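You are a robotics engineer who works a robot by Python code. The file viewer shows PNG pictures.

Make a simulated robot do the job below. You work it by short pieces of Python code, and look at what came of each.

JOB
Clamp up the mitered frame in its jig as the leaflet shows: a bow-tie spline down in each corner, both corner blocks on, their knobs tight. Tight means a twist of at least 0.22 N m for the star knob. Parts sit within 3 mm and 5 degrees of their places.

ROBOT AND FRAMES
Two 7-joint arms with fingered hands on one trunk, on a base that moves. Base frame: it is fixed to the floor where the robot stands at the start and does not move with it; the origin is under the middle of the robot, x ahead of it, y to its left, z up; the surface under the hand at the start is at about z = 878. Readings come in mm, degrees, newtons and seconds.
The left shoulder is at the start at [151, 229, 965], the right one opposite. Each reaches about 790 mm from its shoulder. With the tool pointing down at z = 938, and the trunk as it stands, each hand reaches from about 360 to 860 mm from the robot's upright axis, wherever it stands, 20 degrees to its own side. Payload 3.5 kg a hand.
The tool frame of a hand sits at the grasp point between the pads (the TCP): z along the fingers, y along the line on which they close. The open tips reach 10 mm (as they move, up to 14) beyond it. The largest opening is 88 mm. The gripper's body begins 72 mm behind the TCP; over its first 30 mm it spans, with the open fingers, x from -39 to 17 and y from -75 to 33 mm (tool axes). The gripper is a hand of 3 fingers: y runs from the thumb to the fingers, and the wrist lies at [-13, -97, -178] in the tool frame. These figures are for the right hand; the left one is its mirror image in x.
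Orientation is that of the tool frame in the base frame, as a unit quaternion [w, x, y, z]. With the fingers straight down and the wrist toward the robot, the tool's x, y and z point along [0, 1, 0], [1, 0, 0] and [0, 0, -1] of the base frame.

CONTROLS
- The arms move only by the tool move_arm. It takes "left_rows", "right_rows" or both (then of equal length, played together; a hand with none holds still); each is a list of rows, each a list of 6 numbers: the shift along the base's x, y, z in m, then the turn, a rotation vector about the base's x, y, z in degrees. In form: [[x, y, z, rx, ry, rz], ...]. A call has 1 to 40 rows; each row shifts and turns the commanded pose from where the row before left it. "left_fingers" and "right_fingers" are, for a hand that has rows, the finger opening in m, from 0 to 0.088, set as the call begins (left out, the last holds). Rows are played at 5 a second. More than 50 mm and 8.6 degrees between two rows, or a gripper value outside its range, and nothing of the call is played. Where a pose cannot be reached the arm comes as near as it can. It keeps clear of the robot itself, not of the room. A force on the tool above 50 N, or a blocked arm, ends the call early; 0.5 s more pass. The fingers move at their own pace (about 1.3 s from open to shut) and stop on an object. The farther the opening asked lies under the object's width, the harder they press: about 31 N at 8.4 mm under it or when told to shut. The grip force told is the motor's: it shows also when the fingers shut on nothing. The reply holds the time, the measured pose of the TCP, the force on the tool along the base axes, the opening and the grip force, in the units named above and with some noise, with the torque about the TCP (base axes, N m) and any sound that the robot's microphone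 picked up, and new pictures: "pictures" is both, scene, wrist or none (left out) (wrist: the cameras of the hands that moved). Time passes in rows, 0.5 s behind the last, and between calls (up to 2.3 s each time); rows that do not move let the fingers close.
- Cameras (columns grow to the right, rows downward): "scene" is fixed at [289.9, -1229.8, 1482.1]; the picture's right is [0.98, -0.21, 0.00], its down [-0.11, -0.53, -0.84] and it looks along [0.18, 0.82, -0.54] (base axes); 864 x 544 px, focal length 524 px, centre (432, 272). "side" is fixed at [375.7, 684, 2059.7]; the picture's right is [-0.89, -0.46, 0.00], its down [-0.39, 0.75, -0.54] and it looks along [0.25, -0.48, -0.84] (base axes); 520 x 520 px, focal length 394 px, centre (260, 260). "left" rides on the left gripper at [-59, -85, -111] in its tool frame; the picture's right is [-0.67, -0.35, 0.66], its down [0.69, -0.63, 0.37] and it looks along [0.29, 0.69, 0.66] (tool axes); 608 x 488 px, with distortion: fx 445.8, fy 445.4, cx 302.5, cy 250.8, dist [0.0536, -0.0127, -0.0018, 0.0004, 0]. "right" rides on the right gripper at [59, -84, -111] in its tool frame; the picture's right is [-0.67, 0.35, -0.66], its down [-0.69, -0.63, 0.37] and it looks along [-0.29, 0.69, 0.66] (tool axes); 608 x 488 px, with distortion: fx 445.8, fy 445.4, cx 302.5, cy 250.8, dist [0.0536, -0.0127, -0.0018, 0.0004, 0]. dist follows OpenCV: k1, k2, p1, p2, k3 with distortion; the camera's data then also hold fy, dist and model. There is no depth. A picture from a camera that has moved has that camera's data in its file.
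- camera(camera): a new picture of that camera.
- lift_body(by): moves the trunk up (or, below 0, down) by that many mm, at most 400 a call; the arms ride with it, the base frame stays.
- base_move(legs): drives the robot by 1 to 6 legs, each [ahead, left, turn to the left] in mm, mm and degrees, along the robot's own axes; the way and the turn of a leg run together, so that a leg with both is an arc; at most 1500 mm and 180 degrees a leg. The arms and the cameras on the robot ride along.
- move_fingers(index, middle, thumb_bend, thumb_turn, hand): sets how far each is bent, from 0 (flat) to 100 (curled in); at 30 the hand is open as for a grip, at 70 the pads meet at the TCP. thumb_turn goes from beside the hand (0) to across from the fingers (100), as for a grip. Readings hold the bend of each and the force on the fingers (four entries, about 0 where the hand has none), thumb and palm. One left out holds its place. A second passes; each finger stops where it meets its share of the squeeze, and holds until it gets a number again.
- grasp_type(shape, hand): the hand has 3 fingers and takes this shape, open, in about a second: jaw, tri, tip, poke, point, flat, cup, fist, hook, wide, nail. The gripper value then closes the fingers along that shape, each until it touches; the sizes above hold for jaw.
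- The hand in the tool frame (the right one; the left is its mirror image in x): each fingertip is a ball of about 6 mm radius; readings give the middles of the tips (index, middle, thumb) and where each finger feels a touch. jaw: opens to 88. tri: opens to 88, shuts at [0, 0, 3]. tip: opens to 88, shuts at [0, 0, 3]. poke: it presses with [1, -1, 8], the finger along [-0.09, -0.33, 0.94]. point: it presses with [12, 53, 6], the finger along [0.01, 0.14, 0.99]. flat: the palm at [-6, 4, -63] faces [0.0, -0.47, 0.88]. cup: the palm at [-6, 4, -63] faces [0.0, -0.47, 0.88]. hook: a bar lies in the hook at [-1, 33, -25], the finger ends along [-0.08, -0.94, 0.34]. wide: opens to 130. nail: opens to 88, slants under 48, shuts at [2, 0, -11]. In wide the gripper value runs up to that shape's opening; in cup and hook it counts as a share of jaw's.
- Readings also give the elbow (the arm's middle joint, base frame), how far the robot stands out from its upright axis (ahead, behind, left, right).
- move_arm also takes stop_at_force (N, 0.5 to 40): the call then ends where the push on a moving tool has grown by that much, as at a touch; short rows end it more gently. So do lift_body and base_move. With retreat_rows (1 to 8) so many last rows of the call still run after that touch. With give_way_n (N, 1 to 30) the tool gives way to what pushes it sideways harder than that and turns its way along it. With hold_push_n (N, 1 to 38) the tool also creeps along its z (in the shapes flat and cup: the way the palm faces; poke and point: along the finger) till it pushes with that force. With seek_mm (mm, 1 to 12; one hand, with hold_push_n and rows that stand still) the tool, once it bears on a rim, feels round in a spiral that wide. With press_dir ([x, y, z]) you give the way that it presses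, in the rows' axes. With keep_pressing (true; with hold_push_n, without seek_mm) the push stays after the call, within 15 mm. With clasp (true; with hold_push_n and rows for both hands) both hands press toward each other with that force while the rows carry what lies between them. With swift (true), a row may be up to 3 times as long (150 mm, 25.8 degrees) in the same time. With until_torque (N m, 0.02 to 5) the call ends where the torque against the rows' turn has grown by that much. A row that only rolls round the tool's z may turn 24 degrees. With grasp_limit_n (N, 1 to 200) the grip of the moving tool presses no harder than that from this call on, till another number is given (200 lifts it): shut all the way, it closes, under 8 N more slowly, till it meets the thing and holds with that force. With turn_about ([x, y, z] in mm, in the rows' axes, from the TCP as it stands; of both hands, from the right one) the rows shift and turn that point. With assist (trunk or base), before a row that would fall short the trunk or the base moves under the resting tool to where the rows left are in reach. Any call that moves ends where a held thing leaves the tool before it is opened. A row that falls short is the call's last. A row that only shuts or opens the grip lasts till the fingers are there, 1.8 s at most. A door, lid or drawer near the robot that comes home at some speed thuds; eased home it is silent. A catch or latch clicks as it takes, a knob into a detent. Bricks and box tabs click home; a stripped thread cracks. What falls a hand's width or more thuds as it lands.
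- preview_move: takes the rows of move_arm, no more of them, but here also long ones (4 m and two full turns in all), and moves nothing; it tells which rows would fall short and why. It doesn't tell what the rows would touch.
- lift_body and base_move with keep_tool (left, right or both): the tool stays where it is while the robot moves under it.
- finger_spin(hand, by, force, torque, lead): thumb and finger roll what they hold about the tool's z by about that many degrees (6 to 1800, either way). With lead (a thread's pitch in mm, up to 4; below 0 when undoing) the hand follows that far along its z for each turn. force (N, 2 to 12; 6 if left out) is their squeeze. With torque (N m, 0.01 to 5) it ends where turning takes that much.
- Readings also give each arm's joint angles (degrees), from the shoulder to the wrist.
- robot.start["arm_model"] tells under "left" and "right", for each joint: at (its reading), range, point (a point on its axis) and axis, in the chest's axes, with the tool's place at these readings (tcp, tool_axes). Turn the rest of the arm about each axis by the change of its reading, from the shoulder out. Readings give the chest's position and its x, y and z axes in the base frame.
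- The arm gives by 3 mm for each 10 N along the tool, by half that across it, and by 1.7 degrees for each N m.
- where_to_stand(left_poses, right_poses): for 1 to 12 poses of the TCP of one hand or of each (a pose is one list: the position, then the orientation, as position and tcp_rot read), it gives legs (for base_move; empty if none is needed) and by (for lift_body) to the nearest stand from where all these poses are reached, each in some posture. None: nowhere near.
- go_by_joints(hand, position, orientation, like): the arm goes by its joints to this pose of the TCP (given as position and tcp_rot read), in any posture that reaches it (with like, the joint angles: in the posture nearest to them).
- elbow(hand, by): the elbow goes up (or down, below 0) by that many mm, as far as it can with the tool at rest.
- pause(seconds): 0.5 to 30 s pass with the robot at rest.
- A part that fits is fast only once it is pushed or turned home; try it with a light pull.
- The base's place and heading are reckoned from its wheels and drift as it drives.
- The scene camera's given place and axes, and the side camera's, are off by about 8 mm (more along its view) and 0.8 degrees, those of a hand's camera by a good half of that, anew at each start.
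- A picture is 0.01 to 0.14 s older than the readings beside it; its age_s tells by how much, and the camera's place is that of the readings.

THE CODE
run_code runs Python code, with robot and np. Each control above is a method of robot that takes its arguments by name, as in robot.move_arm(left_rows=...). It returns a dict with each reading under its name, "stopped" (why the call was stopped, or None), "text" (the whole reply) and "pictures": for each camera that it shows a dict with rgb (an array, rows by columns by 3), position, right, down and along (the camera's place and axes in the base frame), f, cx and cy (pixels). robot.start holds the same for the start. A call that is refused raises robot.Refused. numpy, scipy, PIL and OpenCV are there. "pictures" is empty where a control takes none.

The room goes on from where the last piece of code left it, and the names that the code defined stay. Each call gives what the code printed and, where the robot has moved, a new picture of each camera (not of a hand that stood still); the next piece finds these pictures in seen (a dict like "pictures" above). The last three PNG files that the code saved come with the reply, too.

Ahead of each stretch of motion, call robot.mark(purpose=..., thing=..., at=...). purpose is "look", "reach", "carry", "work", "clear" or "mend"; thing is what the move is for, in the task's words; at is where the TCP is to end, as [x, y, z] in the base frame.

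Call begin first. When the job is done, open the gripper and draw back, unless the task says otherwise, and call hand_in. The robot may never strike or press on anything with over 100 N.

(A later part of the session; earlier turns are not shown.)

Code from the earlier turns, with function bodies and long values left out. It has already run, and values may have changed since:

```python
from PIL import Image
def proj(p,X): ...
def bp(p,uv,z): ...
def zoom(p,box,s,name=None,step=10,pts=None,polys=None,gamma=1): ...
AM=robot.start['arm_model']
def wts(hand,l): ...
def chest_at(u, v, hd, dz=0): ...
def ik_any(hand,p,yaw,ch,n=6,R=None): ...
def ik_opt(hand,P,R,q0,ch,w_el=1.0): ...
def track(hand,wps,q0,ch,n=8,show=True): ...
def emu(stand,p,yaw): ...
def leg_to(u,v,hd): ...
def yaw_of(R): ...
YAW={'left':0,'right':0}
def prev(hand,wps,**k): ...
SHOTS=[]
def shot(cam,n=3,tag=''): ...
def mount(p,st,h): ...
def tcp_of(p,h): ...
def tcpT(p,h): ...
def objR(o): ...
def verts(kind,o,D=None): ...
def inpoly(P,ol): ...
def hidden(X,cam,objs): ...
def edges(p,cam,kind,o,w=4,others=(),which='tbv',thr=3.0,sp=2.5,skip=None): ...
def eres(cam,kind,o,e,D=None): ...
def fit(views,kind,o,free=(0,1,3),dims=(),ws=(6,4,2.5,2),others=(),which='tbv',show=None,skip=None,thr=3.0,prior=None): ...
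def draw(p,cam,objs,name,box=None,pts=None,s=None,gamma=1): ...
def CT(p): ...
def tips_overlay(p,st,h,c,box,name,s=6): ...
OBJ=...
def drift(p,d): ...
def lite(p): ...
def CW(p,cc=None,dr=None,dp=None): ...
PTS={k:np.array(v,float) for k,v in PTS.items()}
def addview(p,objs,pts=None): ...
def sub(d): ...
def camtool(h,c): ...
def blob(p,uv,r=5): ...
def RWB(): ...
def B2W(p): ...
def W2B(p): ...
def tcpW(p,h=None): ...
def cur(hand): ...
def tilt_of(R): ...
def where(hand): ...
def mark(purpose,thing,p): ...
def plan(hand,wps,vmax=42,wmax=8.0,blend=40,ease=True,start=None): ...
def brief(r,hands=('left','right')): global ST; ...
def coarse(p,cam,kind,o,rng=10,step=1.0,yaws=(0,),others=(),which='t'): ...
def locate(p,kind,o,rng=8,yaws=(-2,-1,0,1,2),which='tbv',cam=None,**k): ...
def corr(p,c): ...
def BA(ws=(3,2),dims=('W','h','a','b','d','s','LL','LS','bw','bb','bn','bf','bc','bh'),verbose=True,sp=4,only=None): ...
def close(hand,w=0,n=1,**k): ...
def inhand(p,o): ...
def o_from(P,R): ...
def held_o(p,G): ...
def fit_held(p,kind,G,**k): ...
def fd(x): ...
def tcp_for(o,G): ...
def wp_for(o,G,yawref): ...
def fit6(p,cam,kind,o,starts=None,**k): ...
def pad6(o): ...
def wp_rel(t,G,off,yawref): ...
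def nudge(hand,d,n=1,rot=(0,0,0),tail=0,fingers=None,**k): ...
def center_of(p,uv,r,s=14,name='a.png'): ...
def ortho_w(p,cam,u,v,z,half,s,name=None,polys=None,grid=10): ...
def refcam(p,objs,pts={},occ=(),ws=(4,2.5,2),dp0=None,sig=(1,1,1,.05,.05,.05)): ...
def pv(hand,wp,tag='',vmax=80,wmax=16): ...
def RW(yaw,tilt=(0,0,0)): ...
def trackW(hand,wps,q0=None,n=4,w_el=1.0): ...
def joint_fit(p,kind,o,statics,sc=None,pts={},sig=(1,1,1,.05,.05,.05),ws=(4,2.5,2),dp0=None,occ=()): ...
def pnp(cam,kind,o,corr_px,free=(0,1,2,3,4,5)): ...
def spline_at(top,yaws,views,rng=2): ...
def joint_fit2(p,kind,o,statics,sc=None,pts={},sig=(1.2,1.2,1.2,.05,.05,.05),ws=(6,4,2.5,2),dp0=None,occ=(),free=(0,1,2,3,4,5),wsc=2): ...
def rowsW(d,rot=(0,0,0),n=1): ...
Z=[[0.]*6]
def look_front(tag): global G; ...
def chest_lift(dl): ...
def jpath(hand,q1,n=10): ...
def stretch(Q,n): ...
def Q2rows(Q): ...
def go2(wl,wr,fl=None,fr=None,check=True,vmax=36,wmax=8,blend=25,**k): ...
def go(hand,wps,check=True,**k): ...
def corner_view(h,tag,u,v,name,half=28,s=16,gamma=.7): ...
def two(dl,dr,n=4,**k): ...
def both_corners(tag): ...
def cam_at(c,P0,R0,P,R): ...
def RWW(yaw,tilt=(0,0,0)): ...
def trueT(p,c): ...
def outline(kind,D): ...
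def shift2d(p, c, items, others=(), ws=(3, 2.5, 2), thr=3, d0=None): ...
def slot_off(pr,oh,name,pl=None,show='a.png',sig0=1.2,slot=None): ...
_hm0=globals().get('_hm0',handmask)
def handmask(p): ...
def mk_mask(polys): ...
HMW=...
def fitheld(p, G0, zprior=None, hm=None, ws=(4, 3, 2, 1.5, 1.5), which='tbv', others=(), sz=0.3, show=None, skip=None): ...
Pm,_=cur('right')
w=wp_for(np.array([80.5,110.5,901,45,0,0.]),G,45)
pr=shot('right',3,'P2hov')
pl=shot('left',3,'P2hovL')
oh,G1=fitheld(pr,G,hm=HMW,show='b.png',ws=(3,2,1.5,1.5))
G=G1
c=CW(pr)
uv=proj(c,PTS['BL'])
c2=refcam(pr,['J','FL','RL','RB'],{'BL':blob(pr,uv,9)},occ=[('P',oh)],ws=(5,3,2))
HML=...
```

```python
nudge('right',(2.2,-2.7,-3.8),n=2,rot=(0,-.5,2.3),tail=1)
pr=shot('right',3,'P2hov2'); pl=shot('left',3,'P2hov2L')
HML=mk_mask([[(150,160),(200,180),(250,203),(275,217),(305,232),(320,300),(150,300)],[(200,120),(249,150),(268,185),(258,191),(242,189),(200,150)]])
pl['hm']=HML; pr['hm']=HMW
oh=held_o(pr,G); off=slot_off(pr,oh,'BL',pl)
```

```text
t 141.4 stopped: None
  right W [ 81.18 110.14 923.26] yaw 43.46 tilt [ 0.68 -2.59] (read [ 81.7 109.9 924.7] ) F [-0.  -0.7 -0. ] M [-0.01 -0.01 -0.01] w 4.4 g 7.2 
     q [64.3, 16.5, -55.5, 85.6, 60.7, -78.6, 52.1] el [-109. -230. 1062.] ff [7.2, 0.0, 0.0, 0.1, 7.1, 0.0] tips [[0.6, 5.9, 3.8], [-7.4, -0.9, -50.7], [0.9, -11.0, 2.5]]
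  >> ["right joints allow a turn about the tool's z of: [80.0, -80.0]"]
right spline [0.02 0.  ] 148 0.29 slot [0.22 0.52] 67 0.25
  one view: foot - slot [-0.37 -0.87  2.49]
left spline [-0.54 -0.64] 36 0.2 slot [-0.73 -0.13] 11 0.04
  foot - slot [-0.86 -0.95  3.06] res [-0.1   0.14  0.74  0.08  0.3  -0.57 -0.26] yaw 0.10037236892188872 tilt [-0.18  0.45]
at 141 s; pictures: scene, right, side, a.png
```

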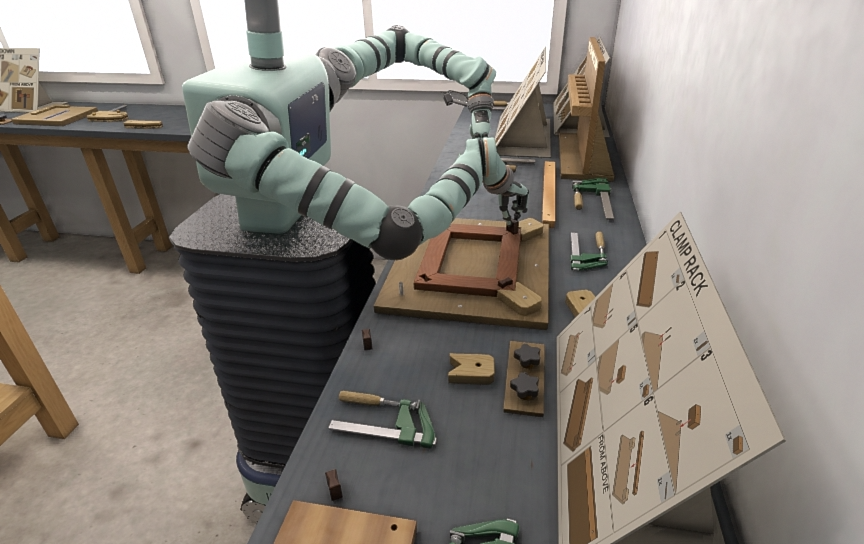

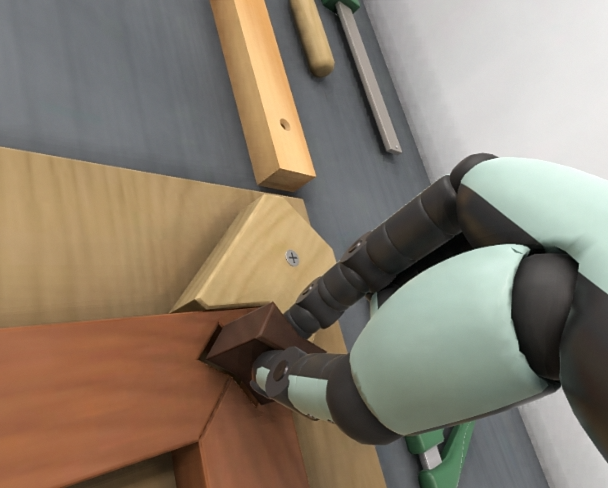

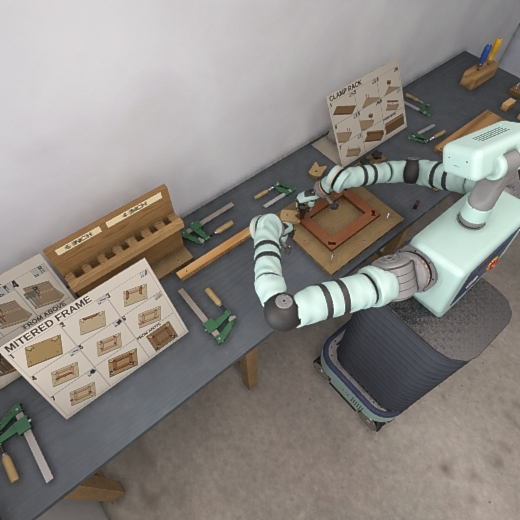

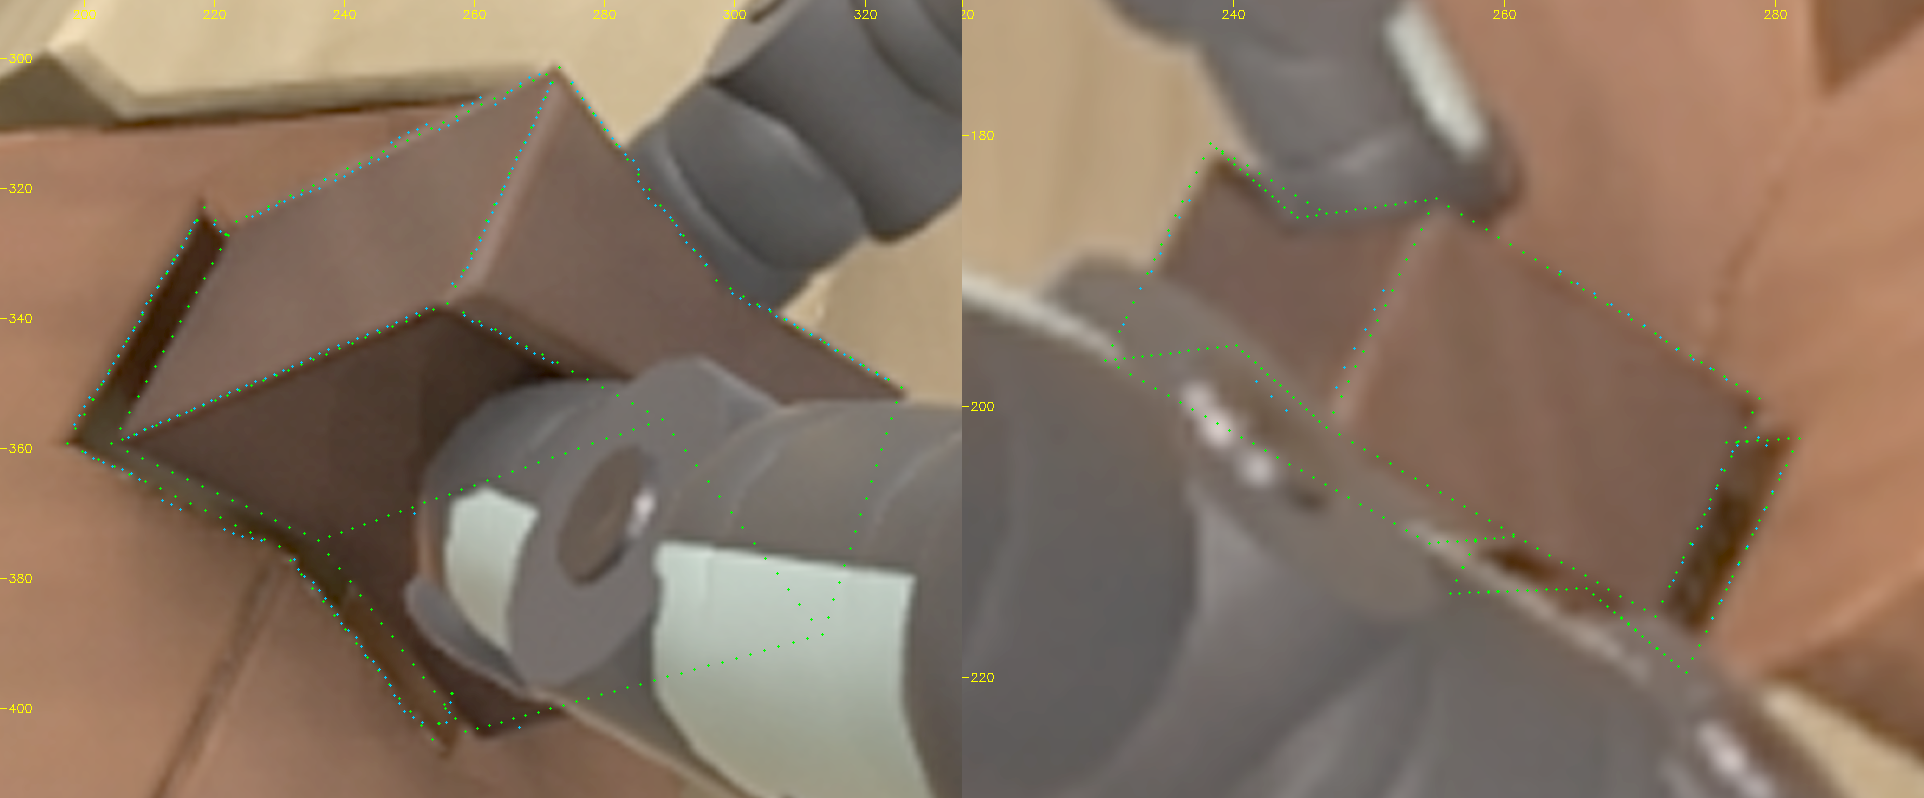

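```python
nudge('right',(.65,.8,-2.2),n=1,tail=1)
pr=shot('right',3,'P2hov3'); pl=shot('left',3,'P2hov3L')
pl['hm']=HML; pr['hm']=HMW
oh=held_o(pr,G); off=slot_off(pr,oh,'BL',pl)
```

```text
t 142.0 stopped: None
  right W [ 81.49 110.43 921.17] yaw 43.44 tilt [ 0.64 -2.54] (read [ 81.7 110.3 922. ] ) F [ 0.  -0.3 -0.7] M [ 0.04 -0.01 -0.  ] w 4.4 g 6.7 
     q [64.2, 16.2, -55.6, 84.9, 60.5, -78.0, 51.7] el [-104. -229. 1062.] ff [7.2, 0.0, 0.0, 0.0, 7.2, 0.0] tips [[0.6, 5.9, 3.8], [-7.4, -0.9, -50.7], [0.9, -11.0, 2.5]]
  >> ["right joints allow a turn about the tool's z of: [80.0, -80.0]"]
right spline [-0.02 -0.03] 148 0.29 slot [0.21 0.97] 71 0.32
  one view: foot - slot [ 0.27 -0.53  0.7 ]
left spline [-1.04  0.89] 36 0.27 slot [ 0.1  -0.09] 10 0.05
  foot - slot [ 1.12 -0.39 -0.61] res [ 1.31  0.38 -0.57 -0.19  1.08 -1.12 -2.13] yaw 0.0871694339922584 tilt [-0.22  0.49]
at 142 s; pictures: scene, side, a.png
```

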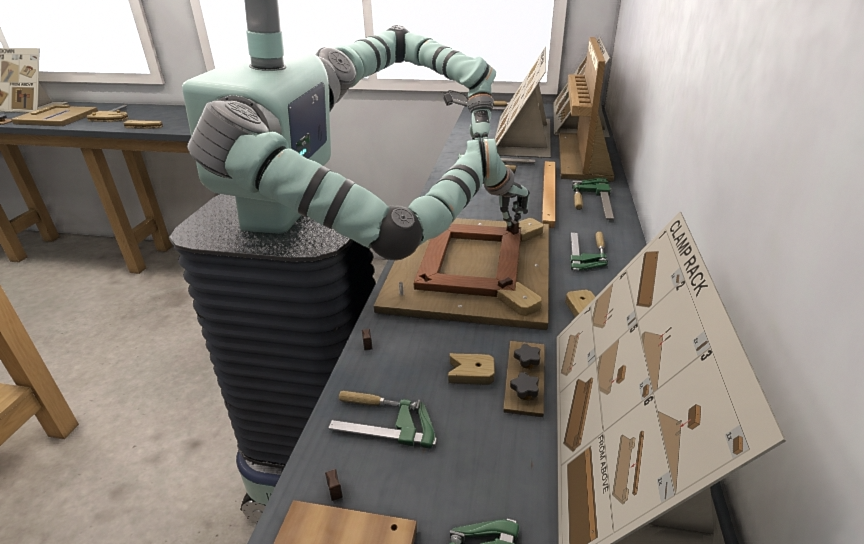

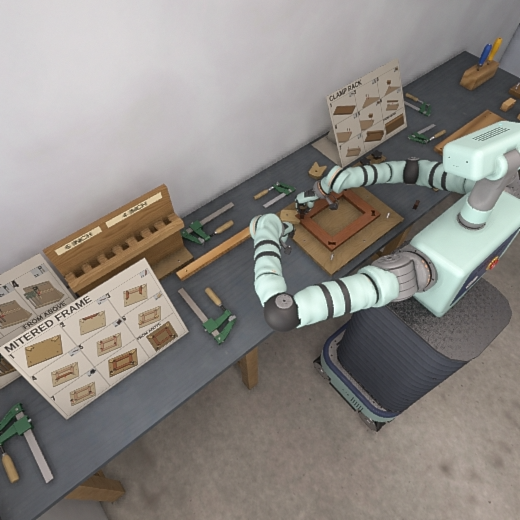

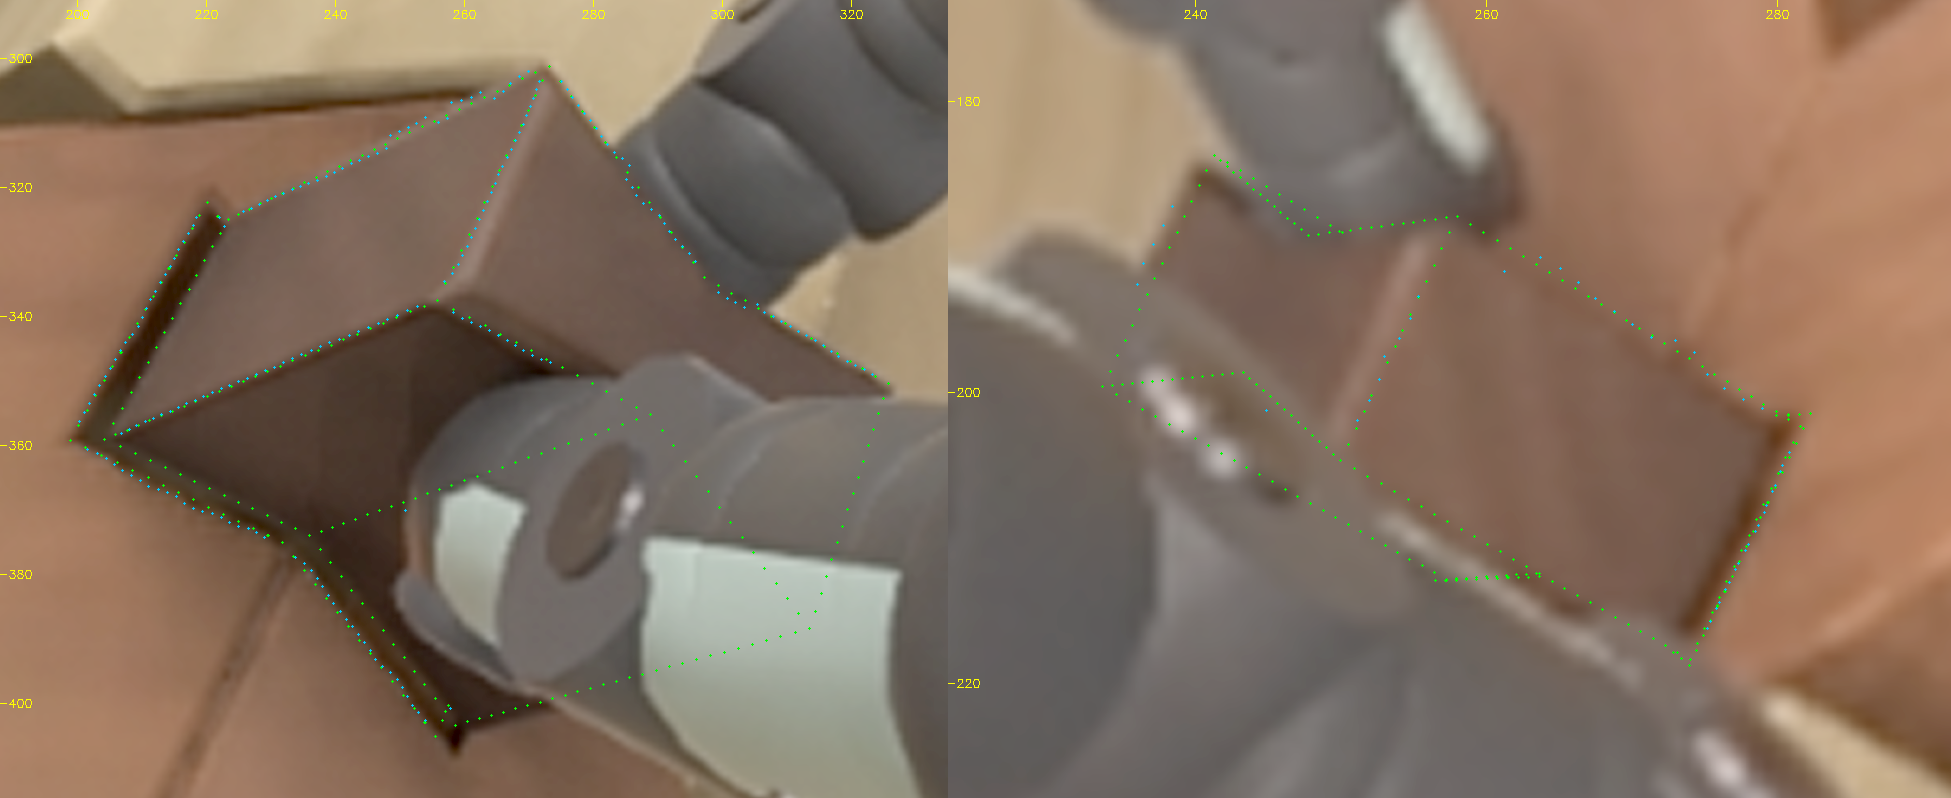

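```python
mark('carry','bow-tie spline',(81.5,110.8,906.5))
r=robot.move_arm(right_rows=rowsW((-.1,.45,0),n=1)+rowsW((0,0,-4),n=3)+rowsW((0,0,-10.5),n=3),stop_at_force=3); brief(r,('right',))
pr=shot('right',3,'P2in'); pl=shot('left',3,'P2inL')
oh=held_o(pr,G); print(oh)
a=draw(pr,CW(pr),[('P',oh)],None,box=(190,270,350,430),s=5,gamma=.6); b=zoom(pl,(220,160,300,240),10,None,gamma=.6)
Image.fromarray(np.hstack([a,b])).save('a.png')
```

```text
t 143.6 stopped: stopped in row 6 (right hand): the force on the tool changed by as much as was asked; the commanded pose now lies on the row's line, as far along as the tool got
  right W [ 82.29 109.77 919.4 ] yaw 43.40 tilt [ 0.57 -2.57] (read [ 81.5 109.4 920.8] ) F [ 0.4  0.7 -0.1] M [-0.01  0.01 -0.03] w 4.5 g 6.6 
     q [64.0, 16.2, -55.7, 84.8, 60.3, -77.8, 51.5] el [-106. -230. 1060.] ff [7.3, 0.2, 0.1, 0.0, 7.6, 0.1] tips [[1.1, 6.5, 2.9], [-7.4, -0.9, -50.7], [0.9, -11.0, 2.5]]
  >> ["right joints allow a turn about the tool's z of: [80.0, -80.0]", "stopped in row 6 (right hand): the force on the tool changed by as much as was asked; the commanded pose now lies on the row's line, as far along as the tool got"]
[ 80.86 108.96 894.32  45.04  -0.29   0.46]
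at 144 s; pictures: scene, side, a.png
```

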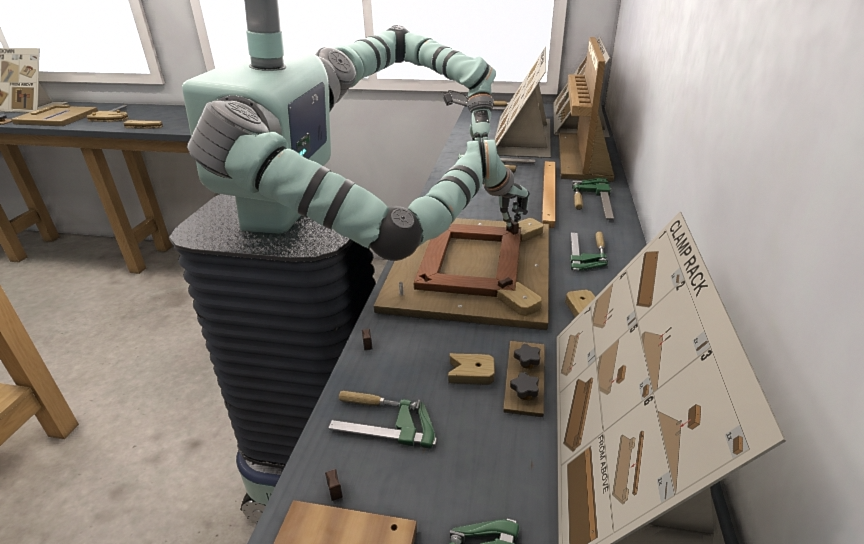

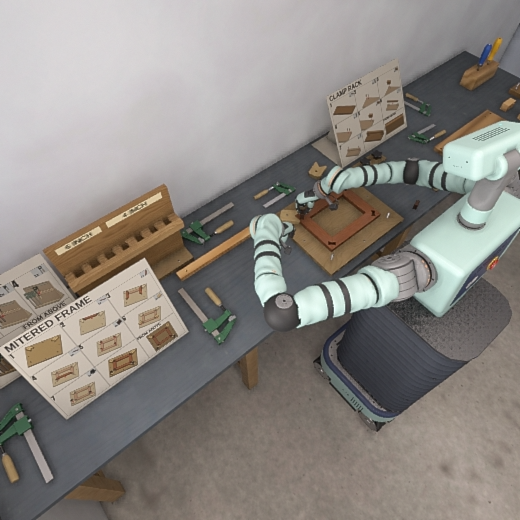

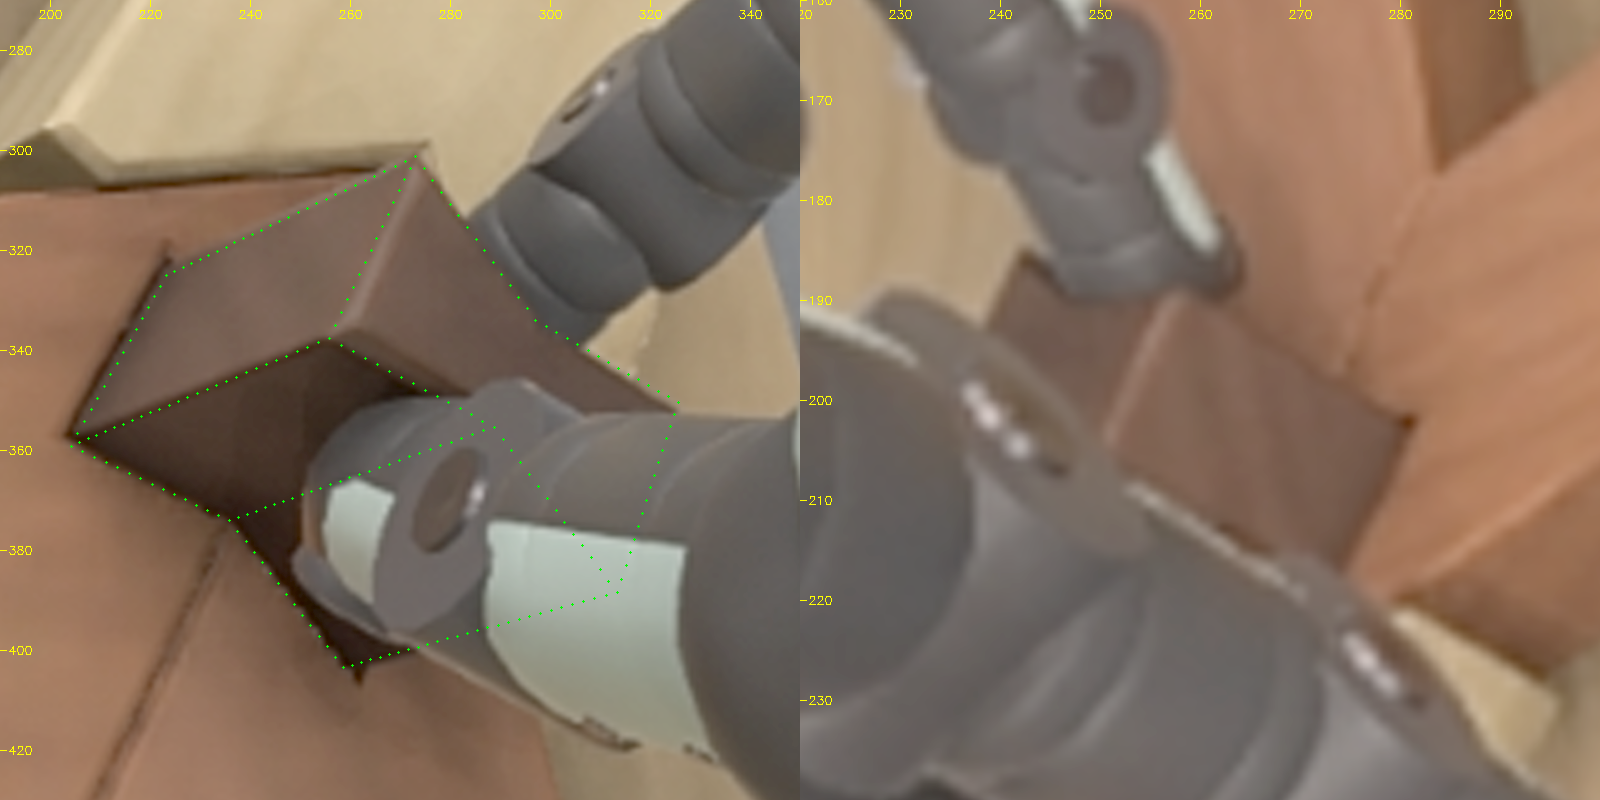

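```python
pr=shot('right',6,'P2in2')
oh,G2=fitheld(pr,G,zprior=24.7,hm=HMW,which='tv',ws=(3,2,1.5,1.5))
box=(190,290,335,420)
a=draw(pr,CW(pr),[('P',oh)],None,box=box,s=7,gamma=.45); b=zoom(pr,box,7,None,step=10,gamma=.45)
Image.fromarray(np.hstack([a,b])).save('a.png')
c2=refcam(pr,['J','FL','RL','RB'],{'BL':blob(pr,proj(CW(pr),PTS['BL']),9)},occ=[('P',oh)],ws=(5,3,2))
Pt,Rt=trueT(pr,c2); print(Pt,'foot',Pt+Rt@G2[0])
p0=[p for p in SHOTS if p['tag']=='P2hov'][-1]
c0=corr(CW(p0),p0['dp']); x,E,e,m=shift2d(p0,c0,[('T',np.array([80.5,110.5,895.4,45]),'t')],others=[('P',o_from(*(lambda P,R:(P+R@G[0],R@G[1]))(*trueT(p0,c0))))])
X=np.array([80.5,110.5,895.4])+x@E; d=X-c0['position']; print('slot',c0['position']+d*(895.4-c0['position'][2])/d[2])
```

```text
held [ 80.49 109.24 894.56  43.82   0.7    0.64] G [ 1.43 -2.65 24.73] axis in tool [-2.31  2.24] n 155 med 0.20 inl 0.85
refcam shift [0.83 0.62 0.23] rot [-0.03 -0.14 -0.06] n [3, 141, 70, 44] {'BL': [-0.3, -0.2]}
[ 82.86 110.55 919.39] foot [ 81.   110.02 894.56]
slot [ 80.83 110.6  895.4 ]
at 144 s; pictures: none, as the robot has not moved
```

```python
Image.fromarray(np.hstack([a,b])).save('b.png')
import os; print(os.getcwd(), a.shape,b.shape)
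```

```text
/workdir/runs/start0 (910, 1015, 3) (910, 1015, 3)
at 144 s; pictures: none, as the robot has not moved
```

View /workdir/runs/start0/b.png

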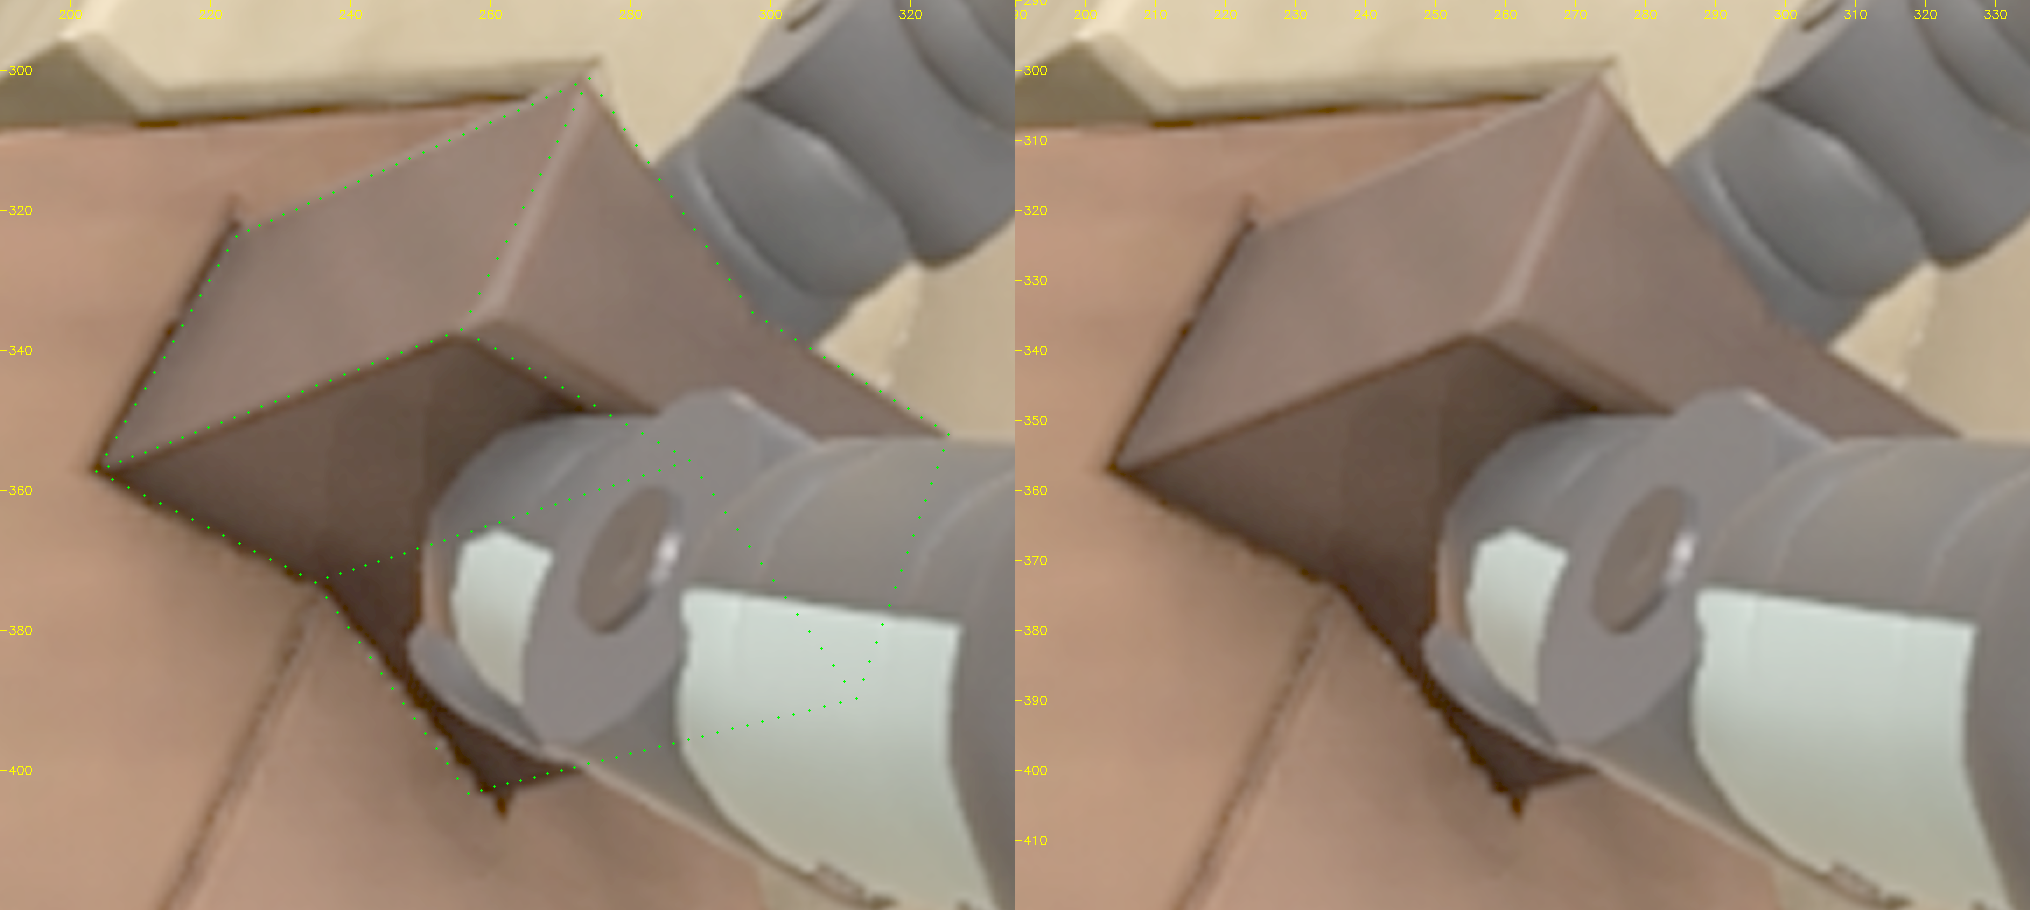

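```python
r=robot.move_arm(right_rows=rowsW((-.6,1.1,0),(0,0,.8),n=1)+Z+rowsW((0,0,-3),n=3)+rowsW((0,0,-9.5),n=3),stop_at_force=3.5); brief(r,('right',))
pr=shot('right',3,'P2in3'); pl=shot('left',3,'P2in3L')
oh=held_o(pr,G2); print(oh)
a=draw(pr,CW(pr),[('P',oh)],None,box=(190,270,350,430),s=5,gamma=.6); b=zoom(pl,(220,160,300,240),10,None,gamma=.6)
Image.fromarray(np.hstack([a,b])).save('a.png')
```

```text
t 145.6 stopped: None
  right W [ 81.78 112.44 907.05] yaw 44.41 tilt [ 0.66 -2.79] (read [ 82.  113.1 906.8] ) F [ 0.1 -0.4  1.9] M [-0.03  0.01  0.02] w 4.5 g 7.2 
     q [62.9, 15.8, -56.5, 83.9, 58.6, -75.4, 49.6] el [-109. -230. 1054.] ff [7.2, 0.0, 0.0, 0.0, 8.5, 0.0] tips [[1.1, 6.5, 2.9], [-7.4, -0.9, -50.7], [0.9, -11.0, 2.5]]
  >> ["right joints allow a turn about the tool's z of: [80.0, -80.0]"]
[ 80.1  111.9  882.2   44.82   0.74   0.43]
at 146 s; pictures: scene, right, side, a.png
```

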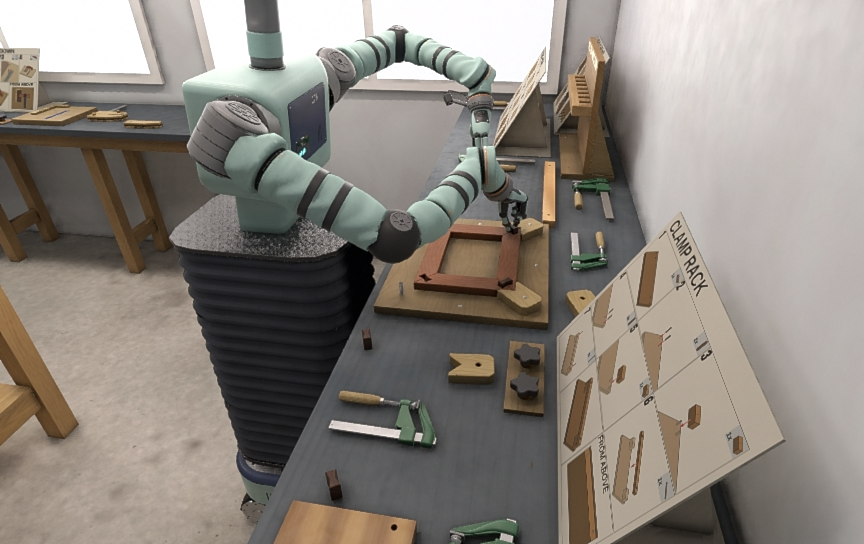

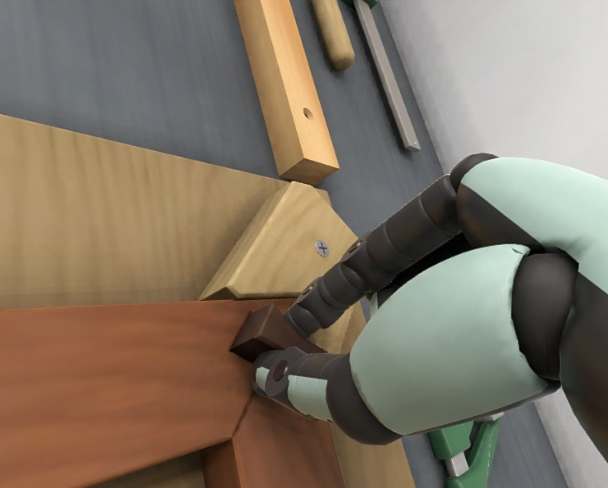

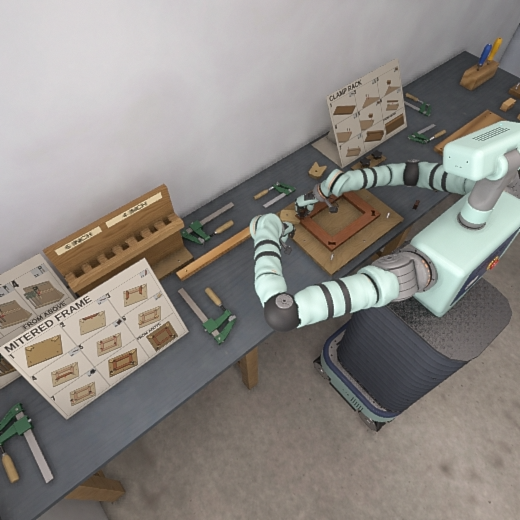

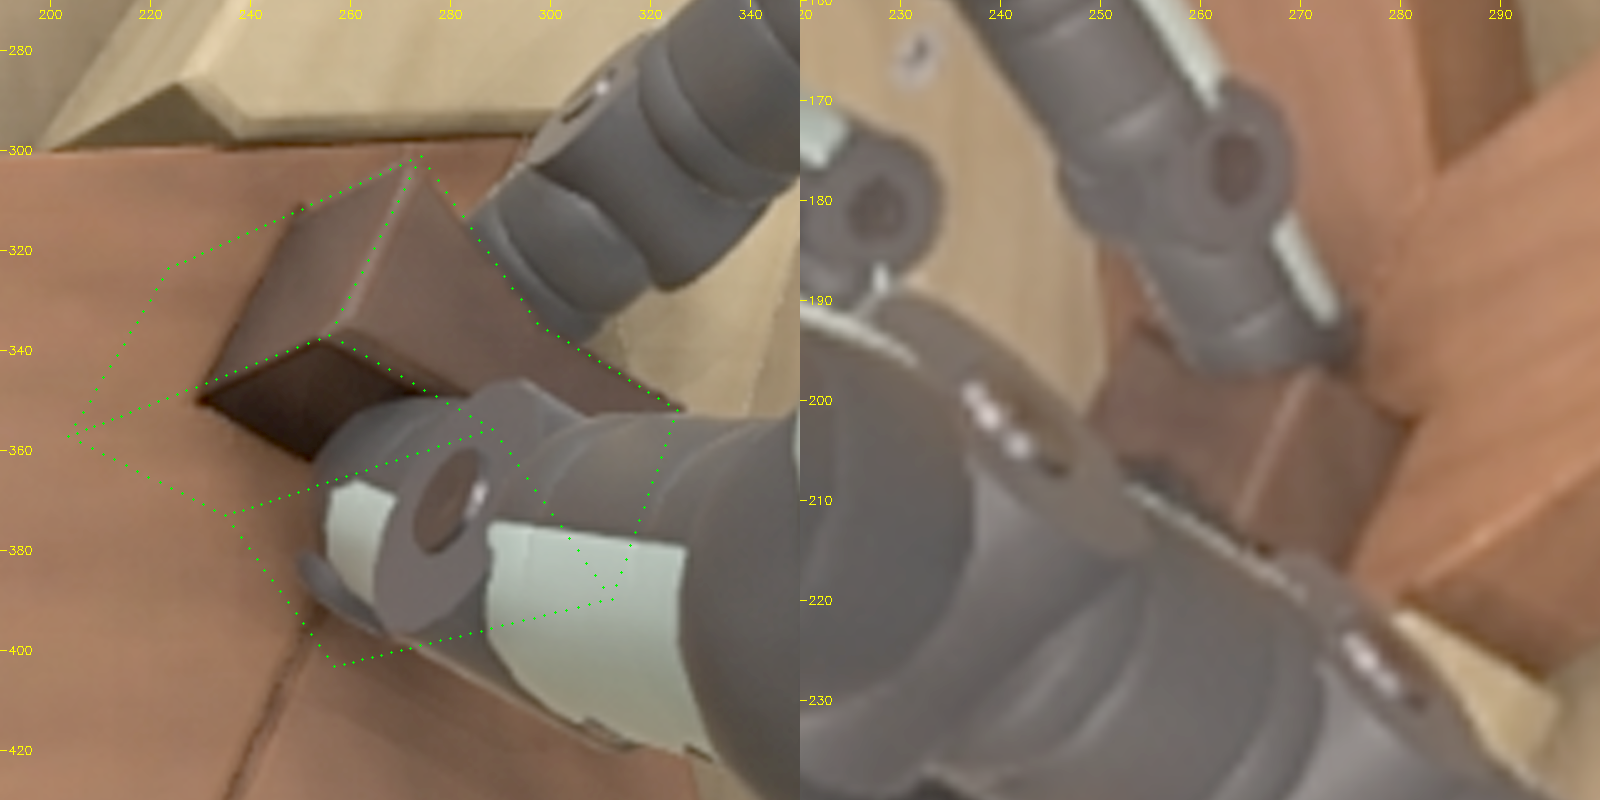

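```python
mark('clear','bow-tie spline',(81.8,112,918))
r=robot.move_arm(right_rows=rowsW((0,0,1.5),n=1)+rowsW((0,0,10),n=2),right_fingers=.024); brief(r,('right',))
pr=shot('right',3,'P2rel'); pl=shot('left',3,'P2relL'); ps=shot('scene',4,'P2relS')
o1=np.array([80.8,110.6,878,45.])
c2=refcam(pr,['J','FL','RL','RB'],{'BL':blob(pr,proj(CW(pr),PTS['BL']),9)},occ=[('P',o1)],ws=(5,3,2))
a=draw(pr,c2,[('P',o1),OBJ['RB'],OBJ['RL']],None,box=(170,270,330,430),s=5,gamma=.6); b=draw(pl,CW(pl),[('P',o1),OBJ['RB'],OBJ['RL']],None,box=(220,160,300,240),s=10,gamma=.6)
Image.fromarray(np.hstack([a,b])).save('a.png')
locate(ps,'P',OBJ['P3'][1],rng=4,yaws=tuple(range(-9,10,3)),cam=CW(ps))
p0=[p for p in SHOTS if p['tag']=='P1pre'][-1]; p1=[p for p in SHOTS if p['tag']=='P1held'][-1]
o3=locate(p0,'P',OBJ['P3'][1],rng=6,yaws=(-4,-2,0,2,4),show='b.png'); o3=locate(p1,'P',OBJ['P3'][1],rng=6,yaws=(-4,-2,0,2,4))
```

```text
t 146.6 stopped: None
  right W [ 83.14 111.2  916.99] yaw 44.41 tilt [ 0.75 -2.96] (read [ 83.4 111.9 917.6] ) F [ 0.6 -0.6  0.3] M [-0.    0.   -0.01] w 17.2 g 0.0 
     q [63.8, 16.1, -55.9, 84.6, 59.8, -76.8, 50.2] el [-107. -231. 1060.] ff [0.0, 0.0, 0.1, 0.0, 0.0, 0.0] tips [[1.0, 14.6, 3.9], [-6.8, -1.8, -46.6], [0.0, -17.8, 3.2]]
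  >> ["right joints allow a turn about the tool's z of: [80.0, -80.0]"]
refcam shift [ 0.61  1.43 -1.04] rot [ 0.04 -0.14 -0.11] n [5, 173, 99, 59] {'BL': [-0.1, 0.3]}
P [-150.45 -287.93  860.     21.66] {} n [15] med 0.12
P [-148.73 -290.52  860.     23.94] {} n [168] med 0.54
P [-149.64 -289.05  860.     21.55] {} n [179] med 0.63
at 147 s; pictures: scene, right, side, a.png, b.png
```

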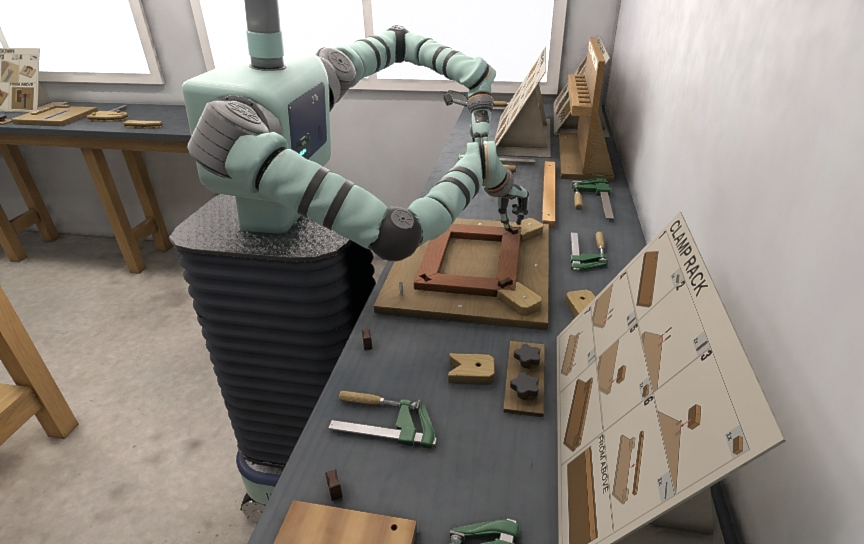

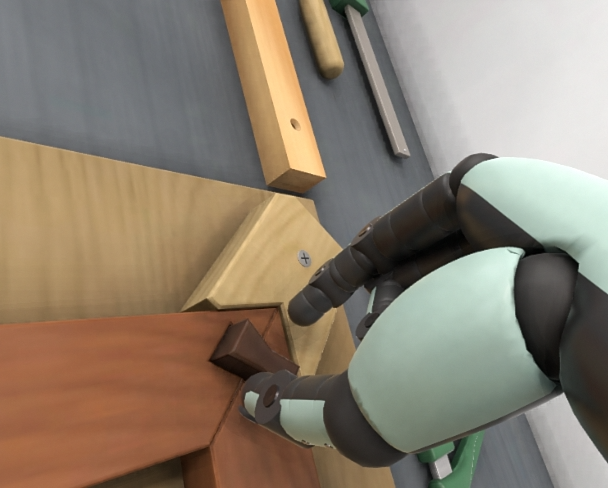

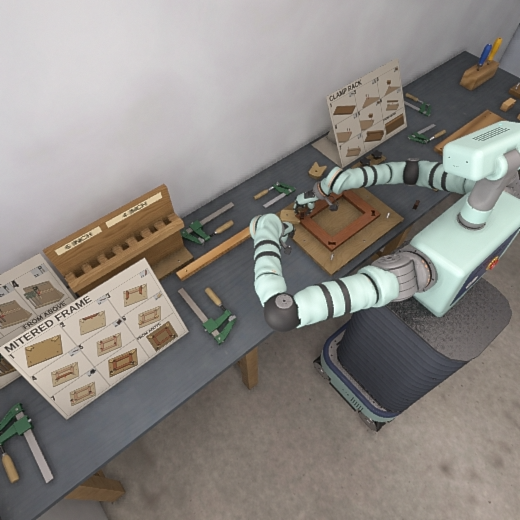

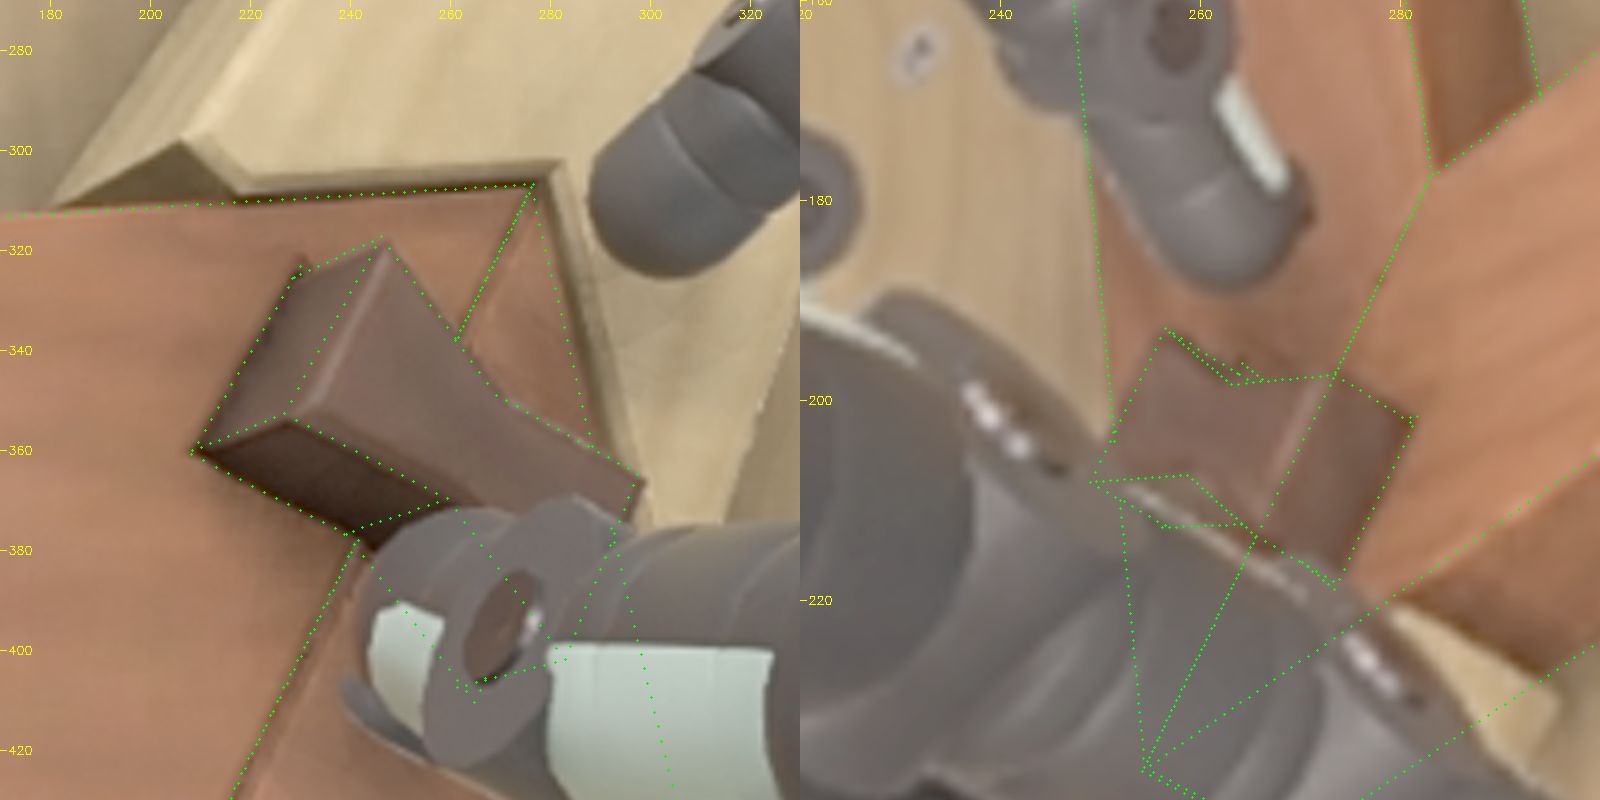

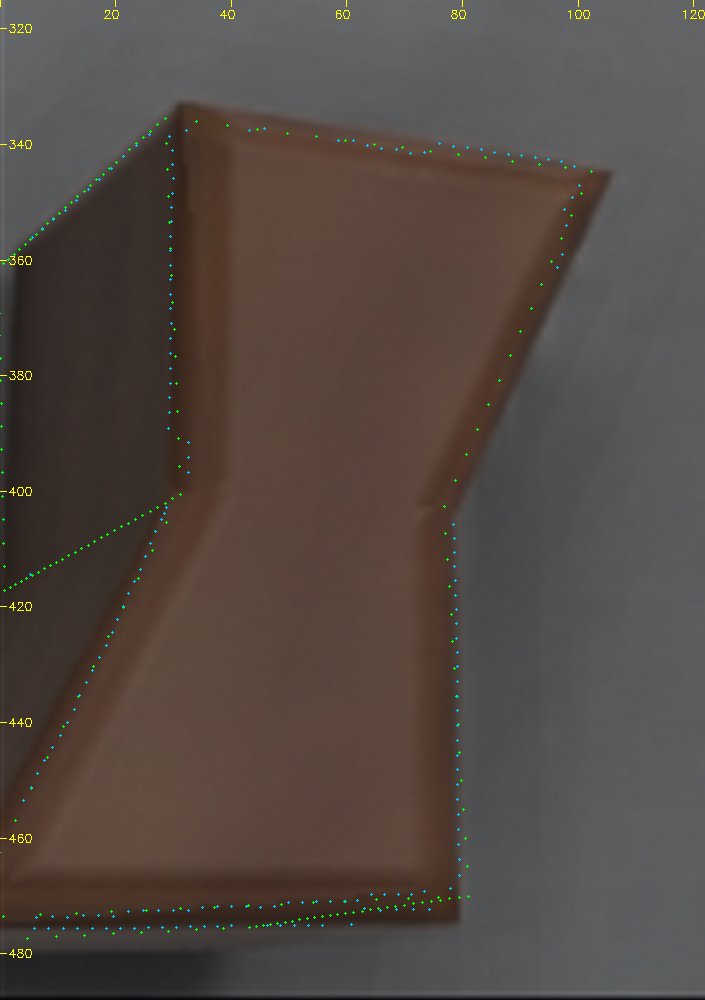

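```python
OBJ['Q2']=('P',np.array([80.8,110.6,878,45.]))
c=CW(p0); X=bp(c,np.array([(31.5,332.5),(106,344.7),(78.5,404.5),(79.5,474.3),(29.5,402)]),886.8); print(X, tcpW(p0)[0])
print(np.linalg.norm(X[0]-X[1]),np.linalg.norm(X[1]-X[3]),np.linalg.norm(X[2]-X[4]),np.degrees(np.arctan2(*(X[1]-X[3])[1::-1])),(X[2]+X[4])/2)
q=trackW('right',[((83,111,940),45),((-150,-291,930),111),((-150,-291,886),111),((-150,-291,930),111),((-79,110,940),45),((-79,110,905),45),((-79,110,940),45),((-108,-581,940),121),((-108,-581,886),121),((-108,-581,940),121),((-79,-110,940),135),((-79,-110,905),135)])
print(AM['right']['range'])
Pm,_=cur('right'); YAW['right']=44.4
pv('right',[(Pm+[0,0,20],44),((-149.5,-289.7,925),111.5),((-149.5,-289.7,886),111.5),((-149.5,-289.7,940),111.5),((-79,110,945),45),((-79,110,905),45)])
```

```text
[[-160.56 -281.04  886.8 ]
 [-146.45 -275.42  886.8 ]
 [-144.33 -288.98  886.8 ]
 [-136.61 -299.99  886.8 ]
 [-152.68 -292.59  886.8 ]] [ -98.49 -245.29  886.65]
15.189714513023608 26.45898904720143 9.094890847630914 111.82910196489532 [-148.51 -290.78  886.8 ]
    [-150. -291.  930.  111.    0.    0.    0.] [  7.  83. -15. 122. 140. -89. -56.] worst 0.0 j5max 140 el [-356. -520. 1152.]
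    [-150. -291.  886.  111.    0.    0.    0.] [  4.  73. -14. 119. 133. -94. -55.] worst 0.0 j5max 138 el [-364. -508. 1099.]
    [-150. -291.  930.  111.    0.    0.    0.] [  4.  78. -10. 122. 139. -96. -51.] worst 0.0 j5max 139 el [-362. -516. 1127.]
    [-79. 110. 940.  45.   0.   0.   0.] [  63.   20.  -66.  117.   65. -100.   85.] worst 0.0 j5max 118 el [-114. -249. 1057.]
    [-79. 110. 905.  45.   0.   0.   0.] [ 65.  22. -73. 115.  59. -91.  85.] worst 0.0 j5max 63 el [-112. -255. 1062.]
    [-79. 110. 940.  45.   0.   0.   0.] [ 71.  23. -73. 117.  65. -93.  90.] worst 0.0 j5max 65 el [ -95. -253. 1098.]
    [-108. -581.  940.  121.    0.    0.    0.] [  24.   80.  -20.   56.  164. -146.  -83.] worst 7.0 j5max 164 el [-309. -512. 1152.]
    [-108. -581.  886.  121.    0.    0.    0.] [  29.   75.  -28.   46.  158. -141.  -93.] worst 2.7 j5max 164 el [-288. -500. 1127.]
    [-108. -581.  940.  121.    0.    0.    0.] [  24.   80.  -20.   56.  164. -146.  -83.] worst 7.0 j5max 164 el [-309. -512. 1152.]
    [ -79. -110.  940.  135.    0.    0.    0.] [  55.   53.  -52.  110.  138. -101.  -42.] worst 0.0 j5max 162 el [-166. -411. 1102.]
    [ -79. -110.  905.  135.    0.    0.    0.] [  52.   50.  -53.  107.  133. -100.  -45.] worst 0.0 j5max 137 el [-173. -407. 1081.]
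[[-66.0, 170.0], [-23.0, 147.0], [-147.0, 147.0], [2.0, 144.0], [-164.0, 164.0], [-164.0, 164.0], [-172.0, 172.0]]
 13 every row is in reach
at 147 s; pictures: scene, side
```

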